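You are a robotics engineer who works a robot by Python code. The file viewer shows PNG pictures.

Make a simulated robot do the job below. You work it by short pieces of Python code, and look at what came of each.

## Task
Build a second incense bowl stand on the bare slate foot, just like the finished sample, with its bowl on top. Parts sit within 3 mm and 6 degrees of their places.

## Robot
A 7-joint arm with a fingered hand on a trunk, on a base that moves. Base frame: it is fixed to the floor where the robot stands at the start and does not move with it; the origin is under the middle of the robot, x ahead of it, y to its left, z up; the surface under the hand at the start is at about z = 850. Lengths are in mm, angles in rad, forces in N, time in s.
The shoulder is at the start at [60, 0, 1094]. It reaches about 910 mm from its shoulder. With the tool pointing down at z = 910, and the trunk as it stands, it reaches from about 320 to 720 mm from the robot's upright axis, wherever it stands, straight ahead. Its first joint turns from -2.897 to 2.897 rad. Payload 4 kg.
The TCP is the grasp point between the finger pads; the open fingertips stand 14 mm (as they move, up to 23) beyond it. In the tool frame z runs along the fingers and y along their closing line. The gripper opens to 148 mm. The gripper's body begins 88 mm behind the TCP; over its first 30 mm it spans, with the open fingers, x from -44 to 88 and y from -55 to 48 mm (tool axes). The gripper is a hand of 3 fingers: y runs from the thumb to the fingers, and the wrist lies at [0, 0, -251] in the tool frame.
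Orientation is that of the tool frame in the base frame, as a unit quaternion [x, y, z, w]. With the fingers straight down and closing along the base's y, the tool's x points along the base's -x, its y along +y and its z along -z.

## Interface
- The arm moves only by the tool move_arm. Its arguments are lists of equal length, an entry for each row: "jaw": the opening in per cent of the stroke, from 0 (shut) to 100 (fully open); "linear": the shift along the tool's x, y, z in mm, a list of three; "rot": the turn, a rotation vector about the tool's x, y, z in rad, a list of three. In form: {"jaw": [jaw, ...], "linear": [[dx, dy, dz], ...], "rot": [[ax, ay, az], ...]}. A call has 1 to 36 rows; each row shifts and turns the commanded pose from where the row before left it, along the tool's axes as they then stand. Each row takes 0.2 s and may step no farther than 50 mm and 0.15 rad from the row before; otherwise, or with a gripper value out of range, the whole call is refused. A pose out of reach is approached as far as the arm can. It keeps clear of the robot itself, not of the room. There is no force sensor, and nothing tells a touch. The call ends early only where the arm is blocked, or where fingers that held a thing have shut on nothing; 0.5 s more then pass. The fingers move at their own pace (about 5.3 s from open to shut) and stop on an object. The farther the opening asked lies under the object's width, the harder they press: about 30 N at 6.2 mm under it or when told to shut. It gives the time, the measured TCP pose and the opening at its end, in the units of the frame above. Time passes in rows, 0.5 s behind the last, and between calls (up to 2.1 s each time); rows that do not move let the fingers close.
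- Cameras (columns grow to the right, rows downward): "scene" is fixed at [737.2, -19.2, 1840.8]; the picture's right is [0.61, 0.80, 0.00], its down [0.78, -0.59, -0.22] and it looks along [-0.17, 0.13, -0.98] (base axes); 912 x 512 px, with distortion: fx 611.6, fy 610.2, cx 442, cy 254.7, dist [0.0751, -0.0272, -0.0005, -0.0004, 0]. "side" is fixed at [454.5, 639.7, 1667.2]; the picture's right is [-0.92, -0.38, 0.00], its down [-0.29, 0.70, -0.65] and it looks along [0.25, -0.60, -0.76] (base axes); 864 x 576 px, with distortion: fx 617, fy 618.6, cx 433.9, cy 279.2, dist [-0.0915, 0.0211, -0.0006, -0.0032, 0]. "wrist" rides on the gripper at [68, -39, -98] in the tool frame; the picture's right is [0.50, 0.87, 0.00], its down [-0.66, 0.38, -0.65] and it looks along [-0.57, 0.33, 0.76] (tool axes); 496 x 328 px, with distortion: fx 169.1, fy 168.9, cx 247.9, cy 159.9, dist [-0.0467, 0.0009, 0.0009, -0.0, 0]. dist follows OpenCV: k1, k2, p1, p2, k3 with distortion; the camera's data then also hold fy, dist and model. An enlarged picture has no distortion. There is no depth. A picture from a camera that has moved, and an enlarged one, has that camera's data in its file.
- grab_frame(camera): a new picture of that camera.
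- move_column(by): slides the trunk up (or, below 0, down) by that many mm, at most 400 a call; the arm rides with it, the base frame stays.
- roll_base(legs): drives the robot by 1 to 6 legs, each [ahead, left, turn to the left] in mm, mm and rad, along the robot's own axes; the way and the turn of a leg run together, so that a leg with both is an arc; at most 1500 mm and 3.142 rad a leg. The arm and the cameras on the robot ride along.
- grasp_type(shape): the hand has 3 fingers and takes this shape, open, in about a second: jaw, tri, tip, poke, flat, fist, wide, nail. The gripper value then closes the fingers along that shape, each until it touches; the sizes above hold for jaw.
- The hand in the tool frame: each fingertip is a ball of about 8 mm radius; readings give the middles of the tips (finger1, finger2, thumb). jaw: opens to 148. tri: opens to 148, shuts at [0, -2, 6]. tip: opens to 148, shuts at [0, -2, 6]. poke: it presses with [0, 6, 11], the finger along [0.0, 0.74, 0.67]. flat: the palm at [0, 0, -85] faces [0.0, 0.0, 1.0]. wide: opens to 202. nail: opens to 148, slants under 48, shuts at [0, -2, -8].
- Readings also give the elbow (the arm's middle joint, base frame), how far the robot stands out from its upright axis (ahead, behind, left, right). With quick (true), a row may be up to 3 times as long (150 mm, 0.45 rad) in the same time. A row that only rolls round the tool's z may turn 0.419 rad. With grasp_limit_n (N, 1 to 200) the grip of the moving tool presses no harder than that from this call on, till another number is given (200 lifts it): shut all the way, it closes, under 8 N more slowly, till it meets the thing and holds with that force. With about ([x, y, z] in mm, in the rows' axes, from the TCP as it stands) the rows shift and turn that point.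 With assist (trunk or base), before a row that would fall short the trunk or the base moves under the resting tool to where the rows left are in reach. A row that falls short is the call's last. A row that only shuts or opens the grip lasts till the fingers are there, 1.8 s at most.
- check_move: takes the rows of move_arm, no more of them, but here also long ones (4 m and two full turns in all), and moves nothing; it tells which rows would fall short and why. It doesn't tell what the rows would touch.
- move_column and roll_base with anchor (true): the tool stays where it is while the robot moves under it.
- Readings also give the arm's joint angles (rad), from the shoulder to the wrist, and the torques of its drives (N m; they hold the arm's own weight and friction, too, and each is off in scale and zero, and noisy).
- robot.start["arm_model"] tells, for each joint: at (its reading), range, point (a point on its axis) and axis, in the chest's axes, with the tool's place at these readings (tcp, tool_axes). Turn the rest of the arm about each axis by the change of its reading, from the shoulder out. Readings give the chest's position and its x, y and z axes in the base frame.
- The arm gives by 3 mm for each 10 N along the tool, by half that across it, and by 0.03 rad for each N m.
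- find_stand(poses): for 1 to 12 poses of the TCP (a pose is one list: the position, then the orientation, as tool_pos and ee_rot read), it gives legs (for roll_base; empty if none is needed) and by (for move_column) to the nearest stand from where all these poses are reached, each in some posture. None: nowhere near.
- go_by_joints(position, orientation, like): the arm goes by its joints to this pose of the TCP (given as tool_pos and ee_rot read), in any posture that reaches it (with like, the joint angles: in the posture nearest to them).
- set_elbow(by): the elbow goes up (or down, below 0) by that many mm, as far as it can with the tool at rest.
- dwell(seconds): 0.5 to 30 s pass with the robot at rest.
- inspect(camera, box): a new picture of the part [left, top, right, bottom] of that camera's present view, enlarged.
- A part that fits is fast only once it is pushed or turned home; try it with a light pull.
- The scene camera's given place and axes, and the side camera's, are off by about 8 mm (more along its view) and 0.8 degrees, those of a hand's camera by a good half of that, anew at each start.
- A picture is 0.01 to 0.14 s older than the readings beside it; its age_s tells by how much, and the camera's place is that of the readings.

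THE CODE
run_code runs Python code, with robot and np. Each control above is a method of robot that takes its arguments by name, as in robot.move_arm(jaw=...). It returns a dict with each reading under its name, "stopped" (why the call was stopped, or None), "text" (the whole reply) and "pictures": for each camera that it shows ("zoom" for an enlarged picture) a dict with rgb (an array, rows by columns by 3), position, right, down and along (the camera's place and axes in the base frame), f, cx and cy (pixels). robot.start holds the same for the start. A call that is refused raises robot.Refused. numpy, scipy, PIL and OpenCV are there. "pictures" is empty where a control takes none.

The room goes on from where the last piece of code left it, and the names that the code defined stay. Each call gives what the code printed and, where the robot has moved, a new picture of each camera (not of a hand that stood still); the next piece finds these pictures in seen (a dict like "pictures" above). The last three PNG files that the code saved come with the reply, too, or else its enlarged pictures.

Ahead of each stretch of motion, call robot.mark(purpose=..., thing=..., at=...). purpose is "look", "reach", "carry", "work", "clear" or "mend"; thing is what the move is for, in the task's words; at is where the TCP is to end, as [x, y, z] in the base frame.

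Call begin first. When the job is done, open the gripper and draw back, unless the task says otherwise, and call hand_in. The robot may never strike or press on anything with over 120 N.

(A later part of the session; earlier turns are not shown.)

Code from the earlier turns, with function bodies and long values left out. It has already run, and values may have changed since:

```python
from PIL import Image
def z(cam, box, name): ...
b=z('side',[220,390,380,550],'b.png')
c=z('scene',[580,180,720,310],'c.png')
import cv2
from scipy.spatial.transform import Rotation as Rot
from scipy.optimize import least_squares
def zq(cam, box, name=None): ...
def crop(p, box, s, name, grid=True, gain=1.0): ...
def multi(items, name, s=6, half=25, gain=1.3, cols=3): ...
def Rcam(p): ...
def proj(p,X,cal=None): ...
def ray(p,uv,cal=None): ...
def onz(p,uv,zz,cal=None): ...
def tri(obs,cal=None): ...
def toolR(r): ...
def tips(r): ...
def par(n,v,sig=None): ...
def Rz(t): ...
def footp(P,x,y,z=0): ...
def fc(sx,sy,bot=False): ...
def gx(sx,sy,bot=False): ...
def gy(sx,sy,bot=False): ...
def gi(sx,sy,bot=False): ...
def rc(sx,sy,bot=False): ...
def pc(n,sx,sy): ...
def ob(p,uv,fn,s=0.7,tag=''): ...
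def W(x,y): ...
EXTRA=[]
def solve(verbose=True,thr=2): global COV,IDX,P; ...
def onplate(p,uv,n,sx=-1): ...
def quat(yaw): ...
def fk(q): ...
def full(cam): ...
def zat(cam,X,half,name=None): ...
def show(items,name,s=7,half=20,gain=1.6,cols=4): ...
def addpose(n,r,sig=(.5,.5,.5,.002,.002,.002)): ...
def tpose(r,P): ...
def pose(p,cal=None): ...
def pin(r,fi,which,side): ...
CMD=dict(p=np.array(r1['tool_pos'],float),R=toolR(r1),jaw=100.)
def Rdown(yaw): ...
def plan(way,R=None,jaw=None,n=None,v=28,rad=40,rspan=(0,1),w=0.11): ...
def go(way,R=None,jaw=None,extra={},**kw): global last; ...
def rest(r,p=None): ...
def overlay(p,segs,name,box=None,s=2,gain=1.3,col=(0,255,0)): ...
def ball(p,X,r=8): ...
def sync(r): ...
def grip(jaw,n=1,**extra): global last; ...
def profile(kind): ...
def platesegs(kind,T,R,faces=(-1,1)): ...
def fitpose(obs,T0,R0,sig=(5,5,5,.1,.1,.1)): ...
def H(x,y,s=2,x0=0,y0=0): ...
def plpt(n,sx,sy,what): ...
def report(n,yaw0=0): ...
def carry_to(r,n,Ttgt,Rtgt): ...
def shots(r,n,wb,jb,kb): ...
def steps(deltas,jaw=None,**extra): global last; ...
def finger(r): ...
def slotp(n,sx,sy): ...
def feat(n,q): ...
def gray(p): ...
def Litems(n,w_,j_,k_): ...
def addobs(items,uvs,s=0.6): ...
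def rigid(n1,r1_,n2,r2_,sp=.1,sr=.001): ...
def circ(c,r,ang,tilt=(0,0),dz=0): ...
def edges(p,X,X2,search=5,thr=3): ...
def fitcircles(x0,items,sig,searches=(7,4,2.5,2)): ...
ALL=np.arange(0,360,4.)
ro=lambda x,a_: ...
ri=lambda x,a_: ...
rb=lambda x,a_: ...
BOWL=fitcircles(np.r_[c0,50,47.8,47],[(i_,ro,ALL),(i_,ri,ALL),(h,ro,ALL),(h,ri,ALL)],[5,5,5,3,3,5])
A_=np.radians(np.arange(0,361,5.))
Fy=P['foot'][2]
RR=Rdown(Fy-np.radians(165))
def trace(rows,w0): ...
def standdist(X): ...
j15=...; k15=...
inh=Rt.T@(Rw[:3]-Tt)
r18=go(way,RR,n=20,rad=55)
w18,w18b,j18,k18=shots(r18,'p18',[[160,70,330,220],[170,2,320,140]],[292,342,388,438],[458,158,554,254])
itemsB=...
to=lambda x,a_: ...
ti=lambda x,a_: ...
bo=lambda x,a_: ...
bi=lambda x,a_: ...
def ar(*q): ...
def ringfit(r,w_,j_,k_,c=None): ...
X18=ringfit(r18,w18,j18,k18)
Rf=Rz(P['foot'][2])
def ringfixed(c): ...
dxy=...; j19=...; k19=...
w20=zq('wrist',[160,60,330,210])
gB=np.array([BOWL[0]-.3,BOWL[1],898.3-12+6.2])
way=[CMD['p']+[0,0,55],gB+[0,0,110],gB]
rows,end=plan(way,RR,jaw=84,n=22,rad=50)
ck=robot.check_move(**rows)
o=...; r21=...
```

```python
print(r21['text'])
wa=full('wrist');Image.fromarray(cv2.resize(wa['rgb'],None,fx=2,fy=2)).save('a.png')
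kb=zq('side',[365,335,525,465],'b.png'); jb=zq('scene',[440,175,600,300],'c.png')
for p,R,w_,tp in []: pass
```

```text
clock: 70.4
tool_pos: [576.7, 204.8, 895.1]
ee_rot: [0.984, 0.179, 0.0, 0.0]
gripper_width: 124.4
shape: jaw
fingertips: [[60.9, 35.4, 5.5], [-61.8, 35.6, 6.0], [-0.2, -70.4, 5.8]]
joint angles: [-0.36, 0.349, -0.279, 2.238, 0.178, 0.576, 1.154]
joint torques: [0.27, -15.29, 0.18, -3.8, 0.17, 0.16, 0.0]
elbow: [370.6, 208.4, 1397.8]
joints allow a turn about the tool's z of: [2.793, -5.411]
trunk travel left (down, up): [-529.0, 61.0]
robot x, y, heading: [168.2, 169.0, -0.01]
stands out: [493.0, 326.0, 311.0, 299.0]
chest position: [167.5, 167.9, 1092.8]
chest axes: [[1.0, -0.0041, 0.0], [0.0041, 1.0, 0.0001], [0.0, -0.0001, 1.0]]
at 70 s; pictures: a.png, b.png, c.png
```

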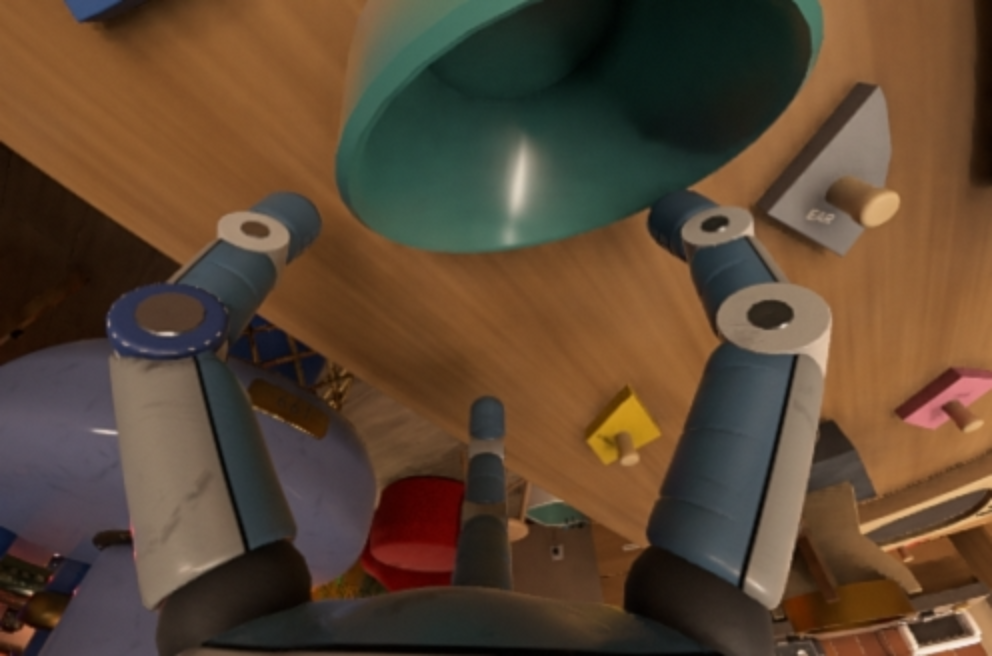

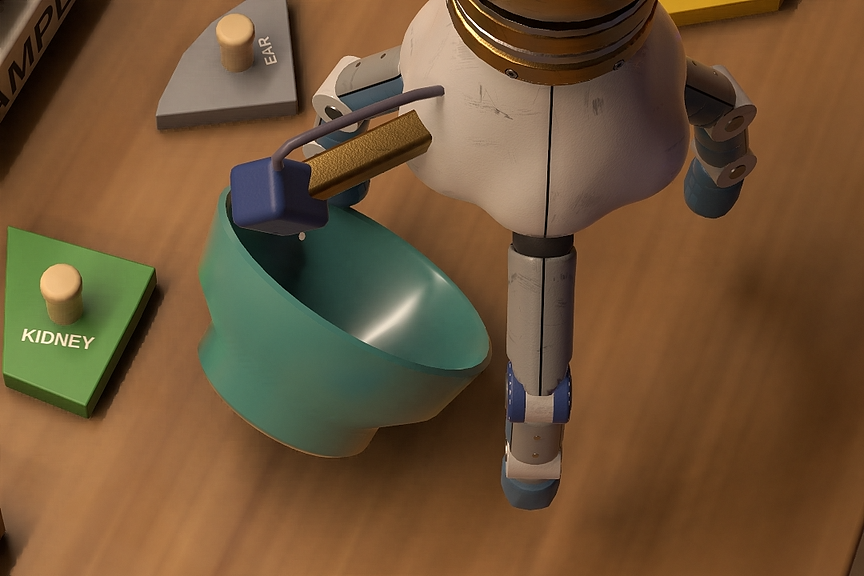

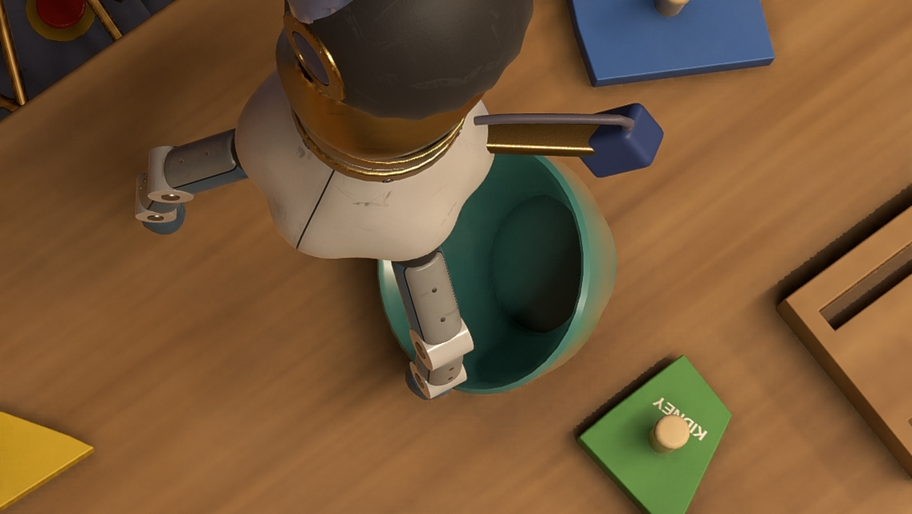

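```python
wa['pid']='p21'
def c3(x,r,dz,a_): return circ(x[:3],r,a_,x[3:5],dz)
AA=np.radians(np.arange(0,360,.5))
rimpts=[(kb,[(222,190),(228,220),(252,258),(300,305),(350,339),(400,363),(450,372),(482,364),(491,345),(478,310),(440,266),(400,236),(360,211)]),
(jb,[(535,155),(560,172),(580,205),(590,250),(588,295),(572,340),(545,374),(510,391),(475,393),(403,352),(385,315),(378,275)]),
(wa,[H(*q) for q in [(336,170),(350,212),(400,243),(470,254),(560,243),(640,212),(720,170),(790,100),(822,30),(360,95),(420,35)]])]
def res(x):
    o=[]
    for p,pp in rimpts:
        uv=proj(p,c3(x,50.9,0,AA)); sc=1 if p['cam']!='wrist' else 1
        o+=[np.linalg.norm(uv-q,axis=1).min()*sc for q in np.array(pp,float)]
    return np.array(o)
o=least_squares(res,[620,235,905,.5,-.4],x_scale=[1,1,1,.02,.02],loss='soft_l1',diff_step=1e-4);XB=o.x;print(XB,np.degrees(np.hypot(*XB[3:5])),o.fun.round(1))
RB=Rot.from_rotvec([XB[3],XB[4],0]).as_matrix();print('axis',RB[:,2])
rim=c3(XB,50.9,0,AA);print('lowest rim',rim[rim[:,2].argmin()],'highest',rim[rim[:,2].argmax()])
TP=tips(r21);print(TP)
for t in TP:
    q=RB.T@(t-XB[:3]);print('tip in bowl frame r,z',np.hypot(*q[:2]),q[2],'dist to rim',np.linalg.norm(rim-t,axis=1).min())
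print('cam',pose(wa)[0])
overlay(kb,[c3(XB,50.9,0,A_),c3(XB,44,-28,A_),c3(XB,32,-48,A_)]+[ball(kb,t) for t in TP],'a.png',box=(150,120,620,520))
overlay(jb,[c3(XB,50.9,0,A_),c3(XB,44,-28,A_),c3(XB,32,-48,A_)]+[ball(jb,t) for t in TP],'b.png',box=(330,100,700,440),s=3);
```

```text
[625.15 234.64 906.13   0.73  -0.29] 45.21249016913183 [2.2 7.9 6.  2.7 0.6 1.4 0.3 0.9 0.2 0.7 1.3 0.1 0.4 3.3 1.4 1.6 0.4 0.7 1.  2.  0.1 1.8 0.5 0.7 1.6 1.5 2.3 2.4 0.5 1.  0.4 0.3 2.7 1.9 1.2 0.5]
axis [-0.26 -0.66  0.7 ]
lowest rim [611.66 201.41 870.  ] highest [638.64 267.86 942.25]
[[645.88 195.14 888.7 ]
 [531.22 151.46 887.85]
 [551.24 272.41 888.54]]
tip in bowl frame r,z 47.16769971043667 8.298672525823969 dist to rim 9.100547620394483
tip in bowl frame r,z 107.8492303328085 66.67121448833343 dist to rim 87.6831668314758
tip in bowl frame r,z 82.95090140783186 -17.83748837873744 dist to rim 36.68048762639337
cam [631.28 265.8  990.68]
at 70 s; pictures: a.png, b.png
```

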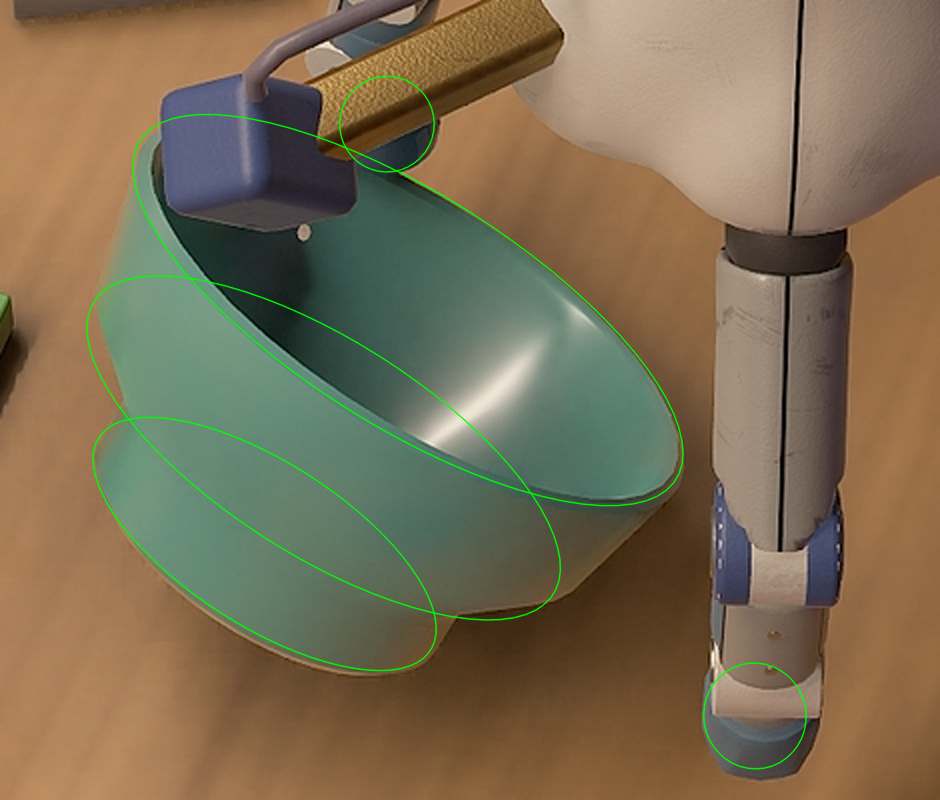

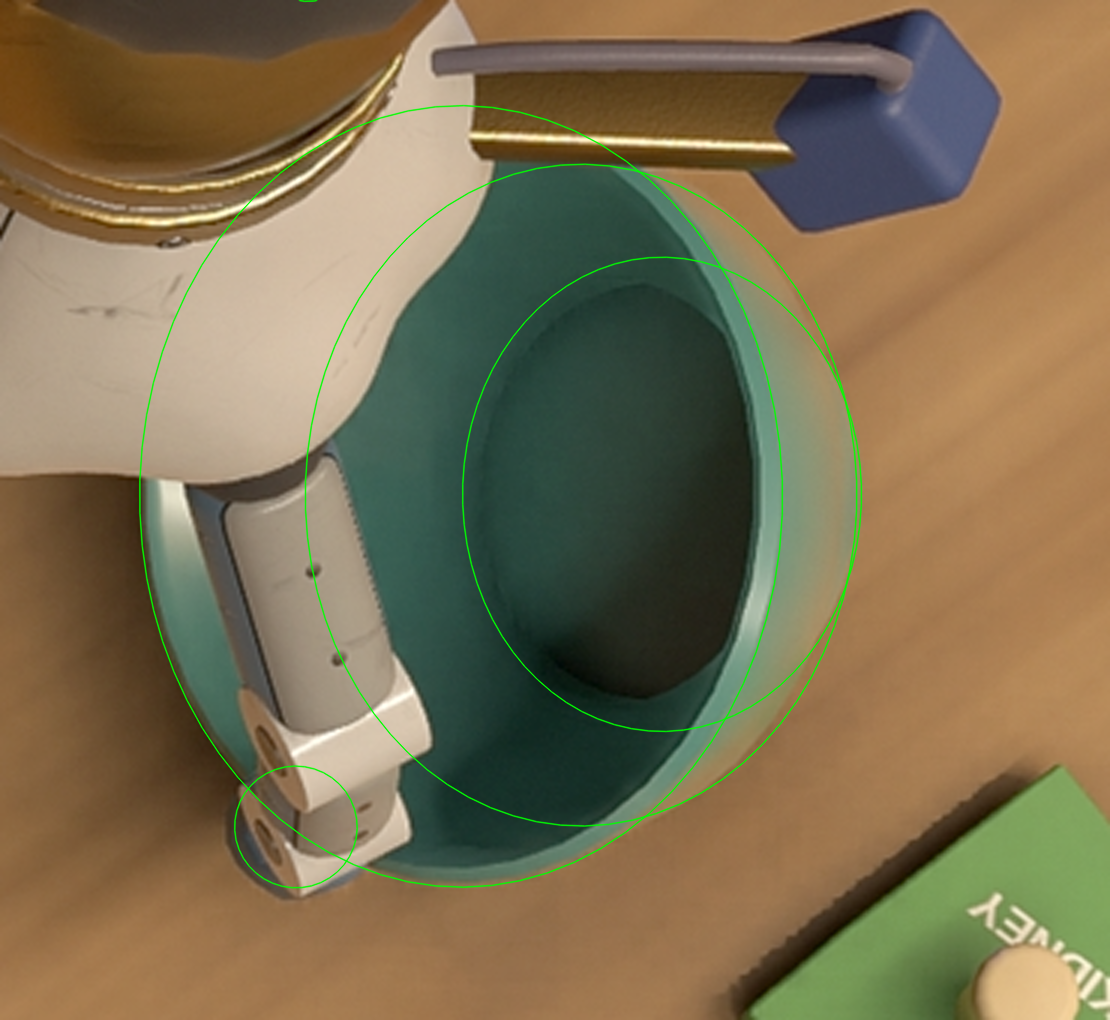

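```python
ax_=RB[:,2]; hdir=np.r_[ax_[:2]/np.linalg.norm(ax_[:2]),0]; tilt=np.arccos(ax_[2])
footrim=c3(XB,32,-48,AA);piv=footrim[footrim[:,2].argmin()];rax=np.cross(ax_,[0,0,1.]);rax/=np.linalg.norm(rax)
print(piv,'upright centre',piv-32*hdir,'green',[onz(jb,uv,858).round() for uv in [(578,438),(683,355)]])
t=np.linspace(0,1,15);fr=.5-.5*np.cos(np.pi*t)
arc=np.array([piv+Rot.from_rotvec(rax*tilt*q).apply(TP[0]-piv) for q in fr]); dl=list(np.diff(arc,axis=0))+[[0,0,q] for q in (1.5,4,6,6,3,1)]
print(arc[-1],np.sum(dl,axis=0))
robot.mark(purpose='mend',thing='bowl, let down upright from under the fingertip',at=list(CMD['p']+np.sum(dl,axis=0)))
r22=steps(dl)
kb=zq('side',[355,345,495,465],'b.png'); jb=zq('scene',[475,180,595,290],'c.png')
```

```text
[629.31 245.39 849.6 ] upright centre [641.17 275.11 849.6 ] green [array([700., 234., 858.]), array([699., 290., 858.])]
[660.61 232.02 905.9 ] [14.73 36.89 38.71]
stopped None [('clock', 74.8), ('tool_pos', [590.2, 243.6, 933.8]), ('gripper_width', 124.8), ('fingertips', [[60.9, 35.4, 5.5], [-61.8, 35.6, 6.0], [-0.2, -70.4, 5.8]]), ('joint torques', [0.2, -15.0, -0.55, -4.36, 0.01, -0.01, 0.04])] err [-0.79  0.54  2.59]
at 75 s; pictures: scene, wrist, side, b.png, c.png
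```

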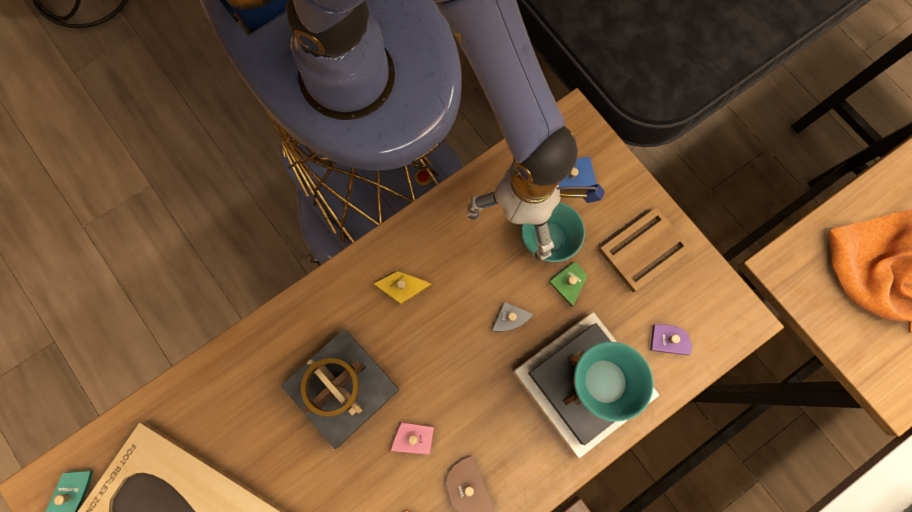

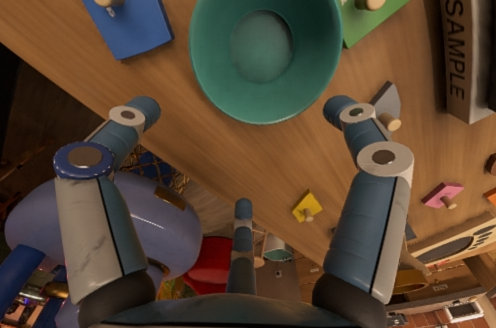

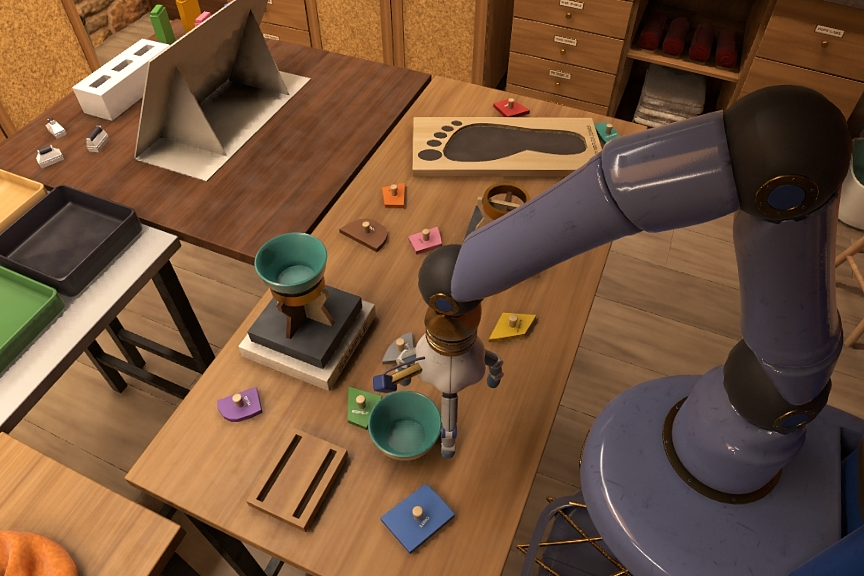

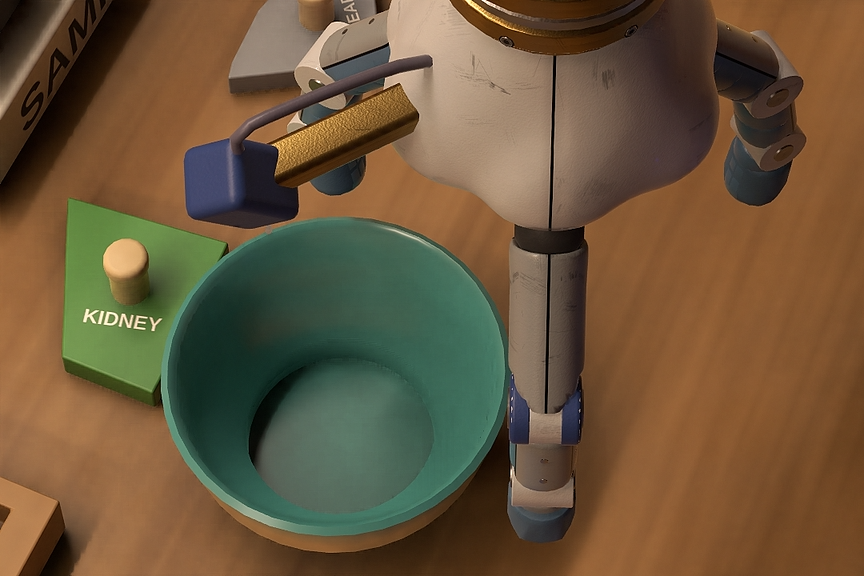

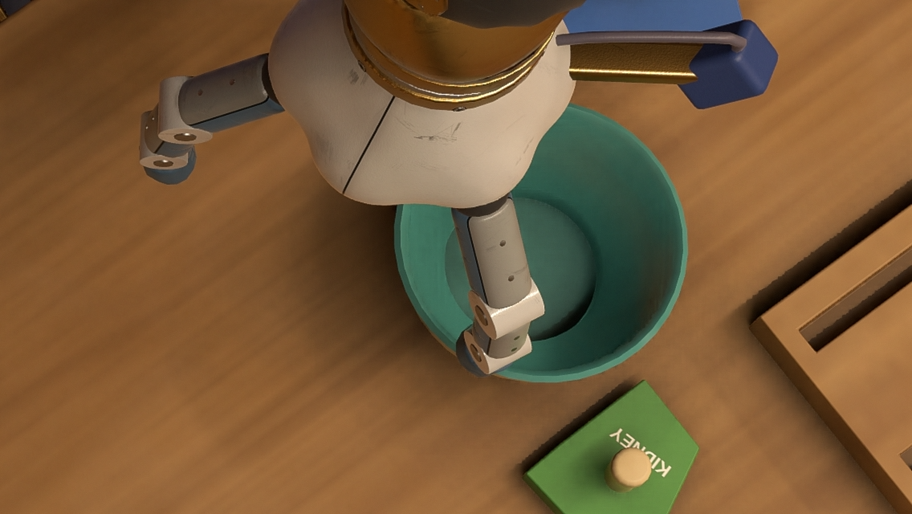

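```python
c0=tri([(jb,(541,240)),(kb,(336,376))]);print(c0)
B2=fitcircles(np.r_[c0[0],50.9,48.9,47],[(jb,ro,ar(-45,130,225,270)),(kb,ro,ar(-120,60))],[3,3,3,.3,.001,.001],searches=(4,2.5,2,2));print(B2)
knob=tri([(jb,(630,467)),(kb,(126,257))]);print('knob',knob, 'at start',tri([(c,(155,396)),(b,(650,31))]))
RB2=Rdown(Fy-np.radians(125))
gB=np.array([B2[0],B2[1],898.3-12+6.2-1.8])
tp=np.array([gB+RB2@[70.4*np.cos(t),70.4*np.sin(t),6] for t in np.radians([30,150,270])]);print(tp,np.linalg.norm((tp-knob[0])[:,:2],axis=1))
robot.mark(purpose='reach',thing='bowl',at=list(gB))
r23=go([gB+[0,0,36]],RB2,n=9)
w23,j23,k23=shots(r23,'p23',[[140,40,350,220]],[495,180,610,290],[355,345,495,475])
overlay(w23,[ro(B2,A_)],'a.png');
```

```text
(array([640.19, 281.27, 897.11]), [np.float64(0.18322867785724928), np.float64(0.18322867785729907)])
[('scene', 74, 0.02), ('side', 47, 0.53)]
[640.01 281.08 898.31  51.12  48.9   47.  ]
knob (array([720.69, 260.16, 878.25]), [np.float64(0.01654057534328268), np.float64(0.016540575343434217)]) at start (array([720.86, 259.97, 877.95]), [np.float64(0.11271283958223047), np.float64(0.11271283958234625)])
[[700.39 317.27 884.7 ]
 [641.17 210.69 884.7 ]
 [578.47 315.27 884.7 ]] [ 60.62  93.65 152.52]
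rows 9 stopped None
  tool_pos [639.2, 282.8, 928.0]
  gripper_width 124.8
  fingertips [[60.9, 35.4, 5.5], [-61.8, 35.6, 6.0], [-0.2, -70.4, 5.8]]
  joint angles [-0.363, 0.442, -0.112, 1.922, 0.072, 0.789, 0.714]
  joint torques [0.5, -18.02, -0.43, -4.68, 0.05, 0.05, 0.1]
  chest position [167.6, 168.1, 1092.9]
  err [-0.81  1.72  1.3 ] [0.0021 0.0082 0.0025]
rest [641.23 283.33 927.75] [1.22 2.25 1.05] [3.54 6.04 2.79]
at 77 s; pictures: scene, wrist, side, a.png
```

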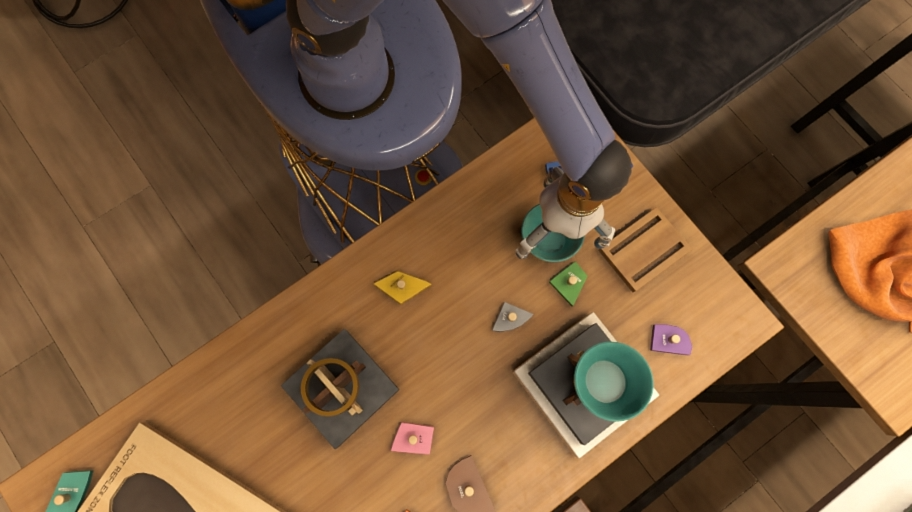

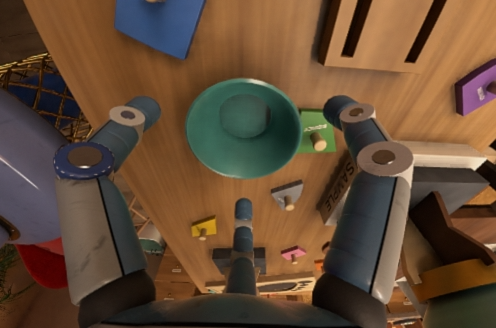

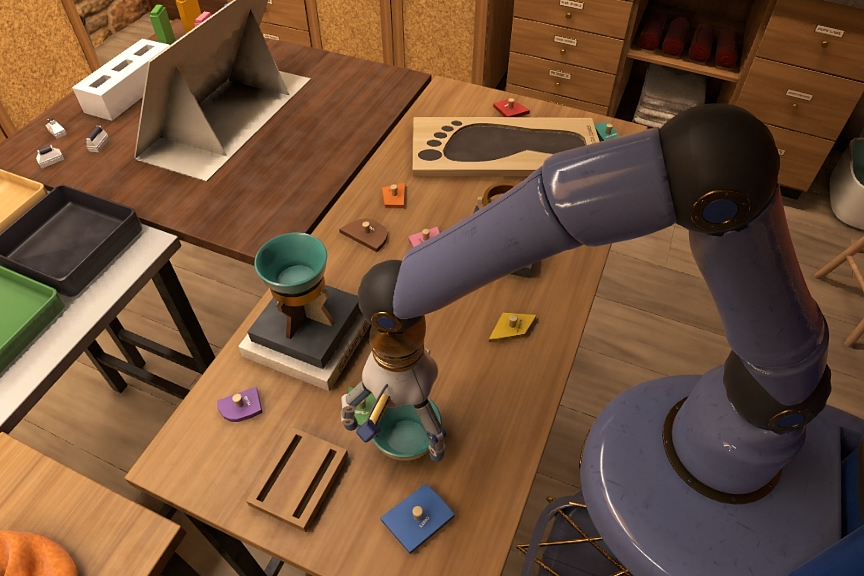

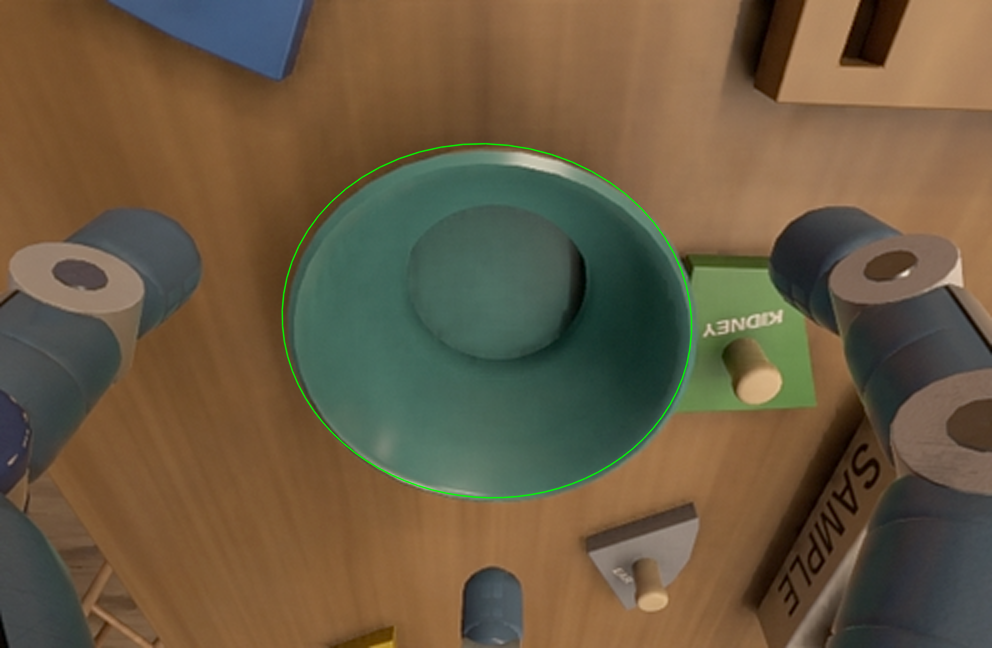

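```python
Bw=fitcircles(np.r_[B2[:3],51,48.9,47],[(w23,ro,ALL)],[3,3,3,.001,.001,.001],searches=(5,3,2,2));print(Bw)
sync(r23)
gB=np.array([Bw[0],Bw[1],(Bw[2]+898.3)/2-12+6.2]);print(gB)
r24=go([gB],RB2,jaw=78,n=7)
w24,j24,k24=shots(r24,'p24',[[140,60,350,240]],[495,180,610,290],[355,345,495,475])
Bw=fitcircles(np.r_[Bw[:3],51,48.9,47],[(w24,ro,ALL)],[3,3,3,.001,.001,.001],searches=(7,4,2,2));off=Bw[:3]-r24['tool_pos'];print(off)
u_,v_=proj(w24,Bw[:3]).astype(int); col=w24['rgb'][v_-40:v_+40,u_-70:u_+70].reshape(-1,3).astype(int); fr_=np.mean(col[:,1]>col[:,0]);print(fr_)
if np.hypot(*off[:2])<3.5 and fr_>.97:
    r25=grip(0,grasp_limit_n=12)
    w25,j25,k25=shots(r25,'p25',[[140,60,350,240]],[495,180,610,290],[355,365,475,475])
    overlay(w25,[ro(Bw,A_)],'a.png');overlay(k25,[ro(B2,A_)],'b.png',s=1)
```

```text
[('wrist', 86, 0.28)]
[641.33 280.23 898.85  51.    48.9   47.  ]
sync shift [1.22 2.25 1.05] [3.54 6.04 2.79]
[641.33 280.23 892.78]
rows 7 stopped None
  tool_pos [639.6, 279.0, 892.9]
  gripper_width 113.9
  fingertips [[55.7, 32.4, 5.4], [-58.1, 31.7, 6.0], [0.5, -66.4, 6.6]]
  joint angles [-0.358, 0.503, -0.108, 1.951, 0.079, 0.693, 0.705]
  joint torques [0.34, -19.2, -0.31, -3.99, 0.01, -0.08, 0.05]
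  chest position [167.6, 168.1, 1092.9]
  err [-1.73 -1.23  0.12] [-0.001   0.0017 -0.0003]
rest [640.87 279.85 893.62] [-0.46 -0.38  0.84] [-2.34  0.79  0.62]
[('wrist', 84, 0.24)]
[0.41 0.4  5.86]
1.0
stopped None [('clock', 80.5), ('tool_pos', [639.6, 278.9, 892.7]), ('gripper_width', 90.4), ('fingertips', [[44.1, 25.9, 7.2], [-45.0, 27.5, 6.4], [-0.4, -54.5, 6.3]]), ('joint torques', [0.26, -19.77, -0.43, -4.66, 0.01, -0.03, 0.06])]
rest [640.81 279.75 893.32] [-0.52 -0.48  0.54] [-2.34  0.49  0.73]
at 81 s; pictures: scene, wrist, side, a.png, b.png
```

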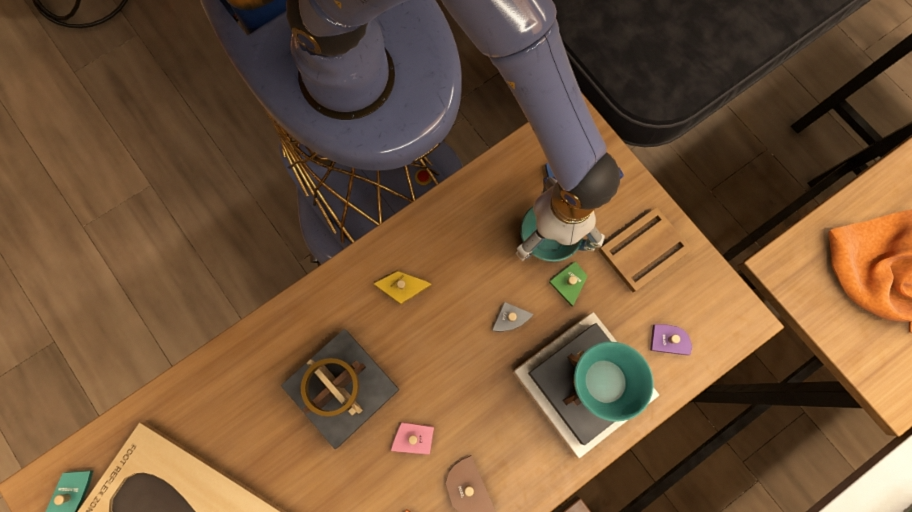

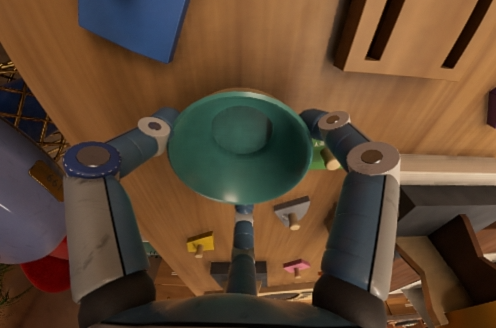

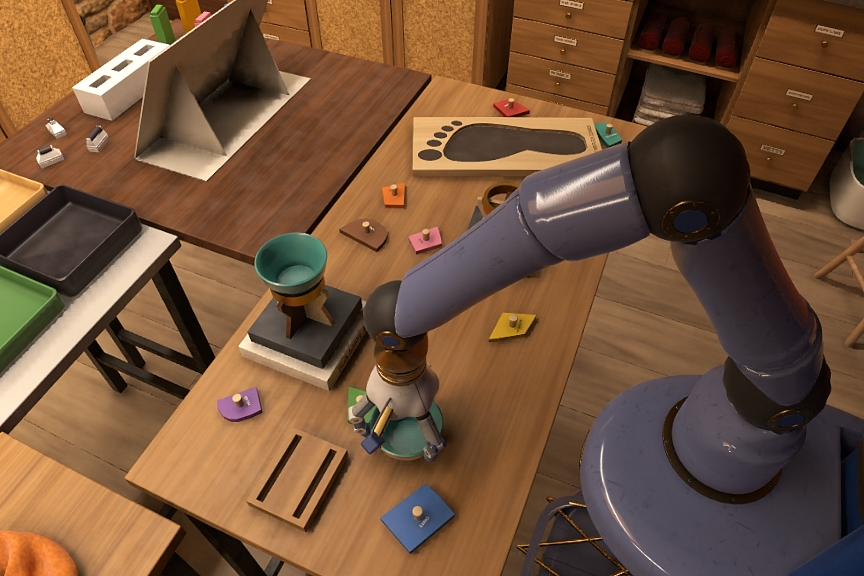

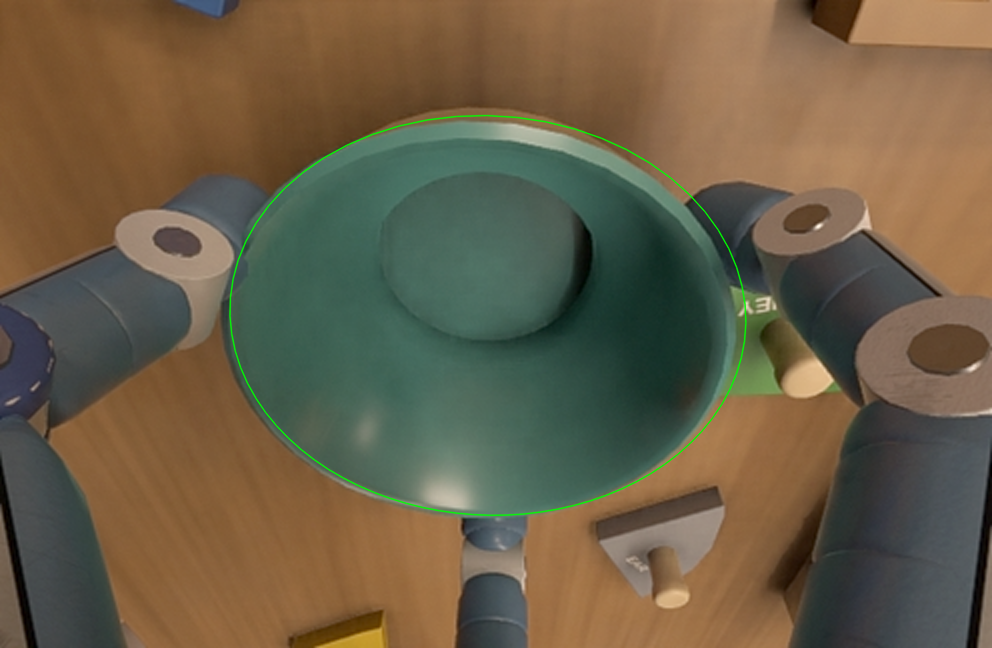

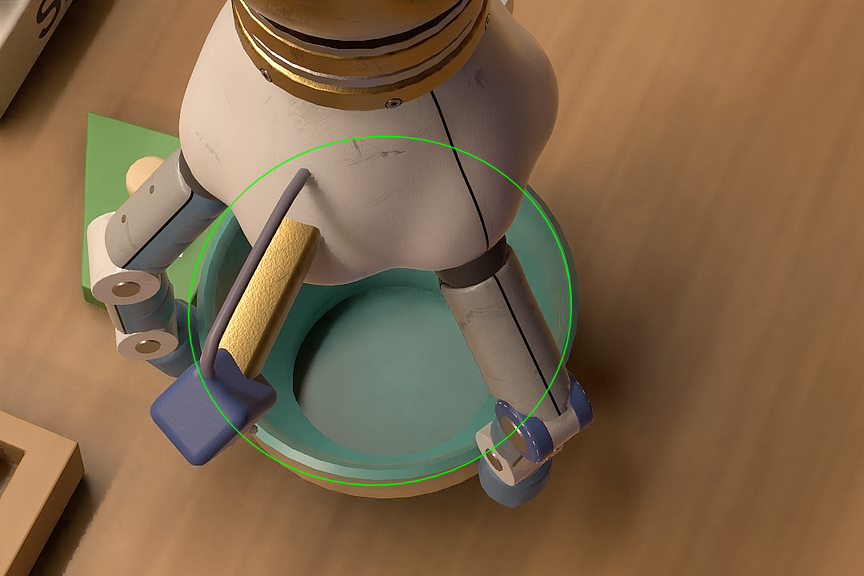

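```python
Bw=fitcircles(np.r_[Bw[:3],51,48.9,47],[(w25,ro,ALL)],[3,3,3,.001,.001,.001],searches=(7,4,2,2))
Tt,Rt=tpose(r25,P); inhB=Rt.T@(Bw[:3]-Tt);print(inhB)
Tn=footp(P,0,0,90.4+48+8)-RR@inhB+[0,1.5,0]
robot.mark(purpose='carry',thing='bowl onto the ring of the new stand',at=list(Tn-[0,0,16.5]))
way=[np.r_[CMD['p'][:2],1030],Tn+[0,0,30],Tn]
r26=go(way,RR,n=28,rad=65)
w26,j26,k26=shots(r26,'p26',[[140,20,350,220]],[282,337,388,443],[452,143,564,255])
crop(w26,(60,0,440,324),3,'a.png',gain=1.6);crop(k26,(180,20,700,540),2,'b.png',gain=1.6);crop(j26,(280,40,700,480),2,'c.png',gain=1.6)
```

```text
[('wrist', 86, 0.27)]
[-0.87 -1.01 -6.35]
rows 28 stopped None
  tool_pos [631.3, -140.8, 1018.5]
  gripper_width 90.2
  fingertips [[44.4, 25.3, 6.2], [-47.0, 25.9, 6.2], [-0.1, -54.9, 6.4]]
  joint angles [0.305, 0.557, -0.497, 1.482, 0.278, 1.169, 0.354]
  joint torques [-0.38, -22.55, -2.4, -5.52, -0.03, -0.02, 0.07]
  chest position [167.6, 167.9, 1093.0]
  err [-3.34 -2.75  1.46] [-0.0036 -0.0027 -0.0013]
rest [ 632.82 -139.86 1017.76] [-1.81 -1.81  0.73] [-2.63 -4.8   2.28]
at 86 s; pictures: scene, wrist, side, a.png, b.png, c.png
```

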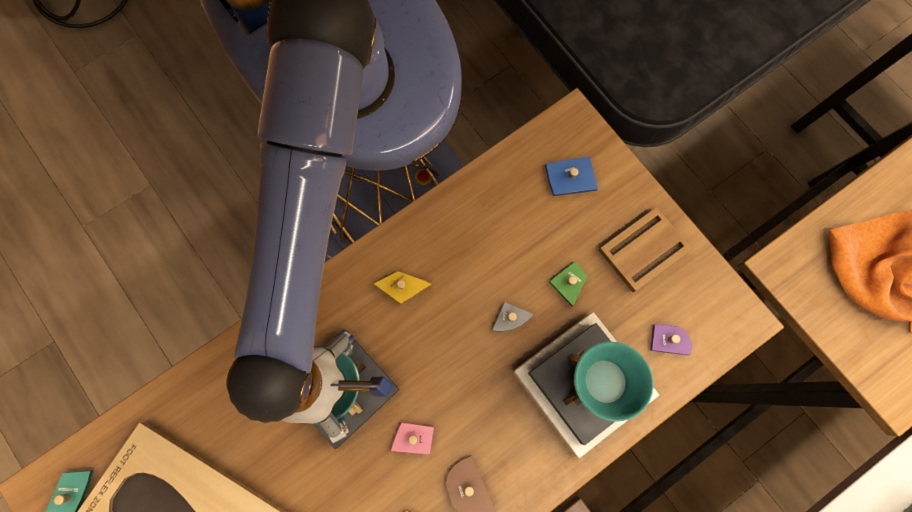

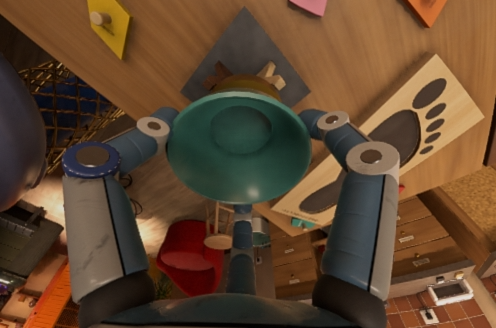

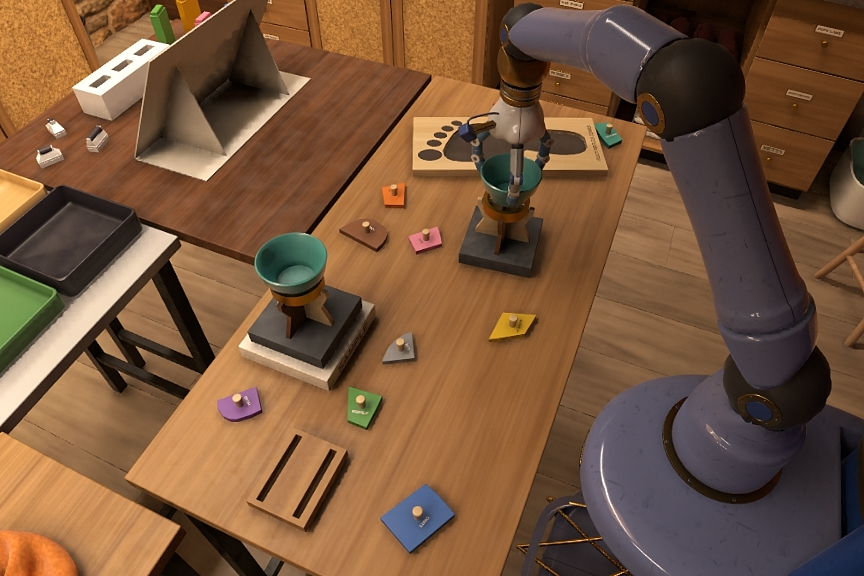

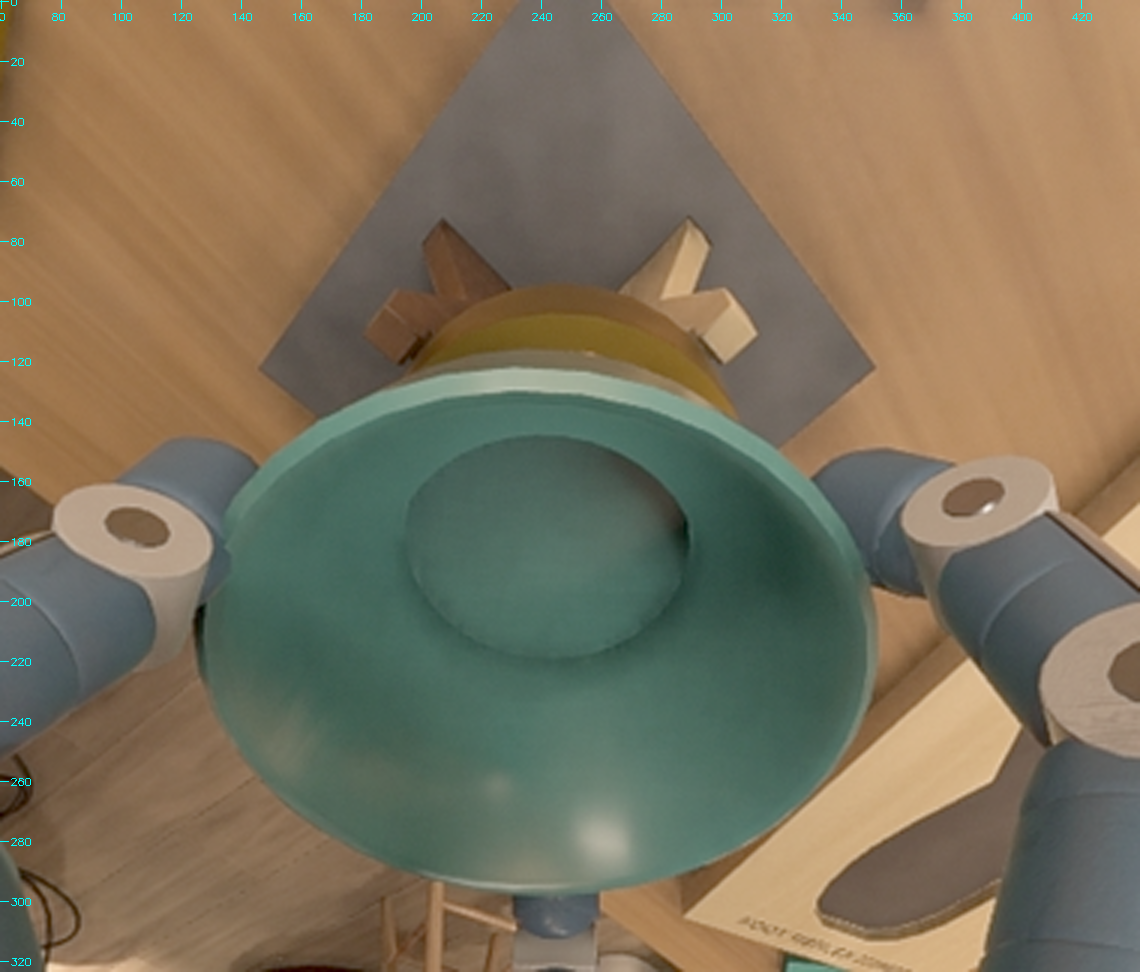

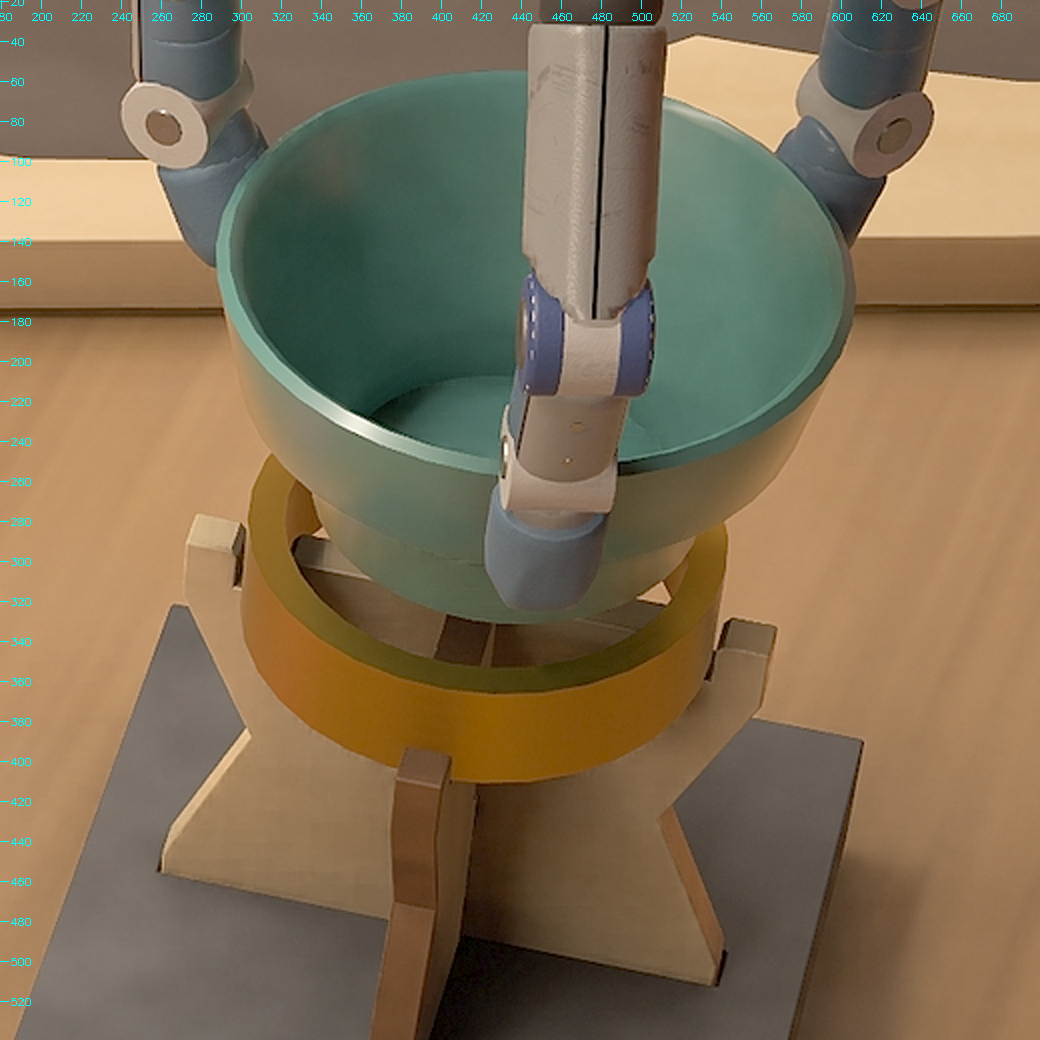

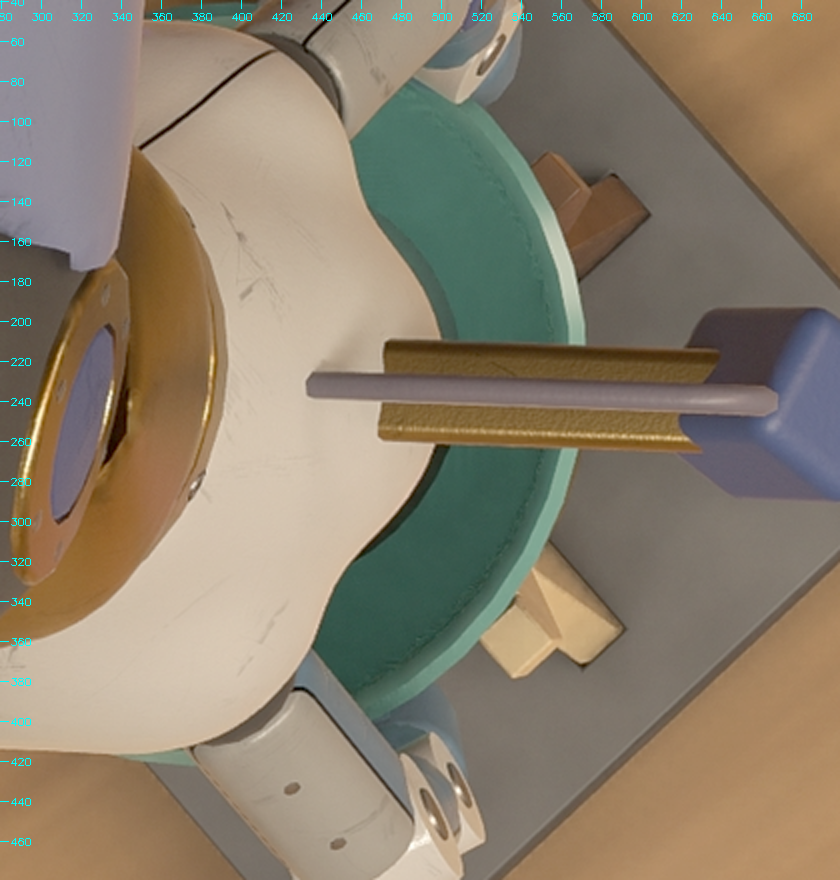

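```python
for (x,y),fn in [((258,368),fc(-1,1)),((877,368),fc(1,-1)),((384,306),feat('D15',(1,1,'top'))),((362,334),feat('D15',(-1,1,'top'))),((734,302),feat('L15',(-1,1,'top'))),((759,334),feat('L15',(1,1,'top'))),((442,218),gy(1,1)),((690,214),gx(1,1))]: ob(w26,H(x,y,3,60),fn,0.6)
solve(False,thr=2.9);print(P['p26']*[1,1,1,1e3,1e3,1e3])
b_o=lambda x,a_:circ(x[:3],x[5],a_,x[3:5]); b_i=lambda x,a_:circ(x[:3],x[6],a_,x[3:5],x[7]); b_f=lambda x,a_:circ(x[:3],x[8],a_,x[3:5],x[9]); b_b=lambda x,a_:circ(x[:3],x[10],a_,x[3:5],x[11])
Tt,Rt=tpose(r26,P)
it=[(w26,b_o,ar(0,100,125,215,245,335)),(w26,b_i,ar(0,100)),(w26,b_f,ALL),(k26,b_o,ar(-70,80,125,255)),(k26,b_i,ar(10,80,125,190)),(k26,b_b,ar(30,90,130,160)),(j26,b_o,ar(0,42,65,105)),(j26,b_i,ar(0,42,65,105))]
X26=fitcircles(np.r_[Tt+Rt@inhB,0,0,51,48.3,1,26.5,-44,32,-47.5],it,[5,5,5,.1,.1,1,1,1,2,3,2,1],searches=(5,4,3,2.5,2))
Rf=Rz(P['foot'][2]);print(Rf.T@(X26[:3]-footp(P,0,0)),np.degrees(X26[3:5]),X26[5:]); print('bottom',Rf.T@(b_b(X26,AA).mean(0)-footp(P,0,0)))
overlay(k26,[q(X26,A_) for q in (b_o,b_i,b_f,b_b)],'a.png',box=(240,20,660,420));overlay(w26,[q(X26,A_) for q in (b_o,b_i,b_f,b_b)],'b.png',box=(100,80,400,324),s=3);
```

```text
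cost 177.35633072096198 313
[-0.66  0.25 -0.37  1.51 -0.22 -0.01]
[('wrist', 90, 0.27), ('wrist', 33, 0.25), ('wrist', 66, 0.5), ('side', 89, 0.26), ('side', 46, 0.24), ('side', 28, 0.02), ('scene', 27, 0.28), ('scene', 28, 0.25)]
[ -2.75   0.92 147.36] [ 0.42 -0.29] [ 50.9   48.89   1.51  25.31 -42.12  32.06 -47.07]
bottom [ -2.48   1.24 100.29]
at 86 s; pictures: a.png, b.png
```

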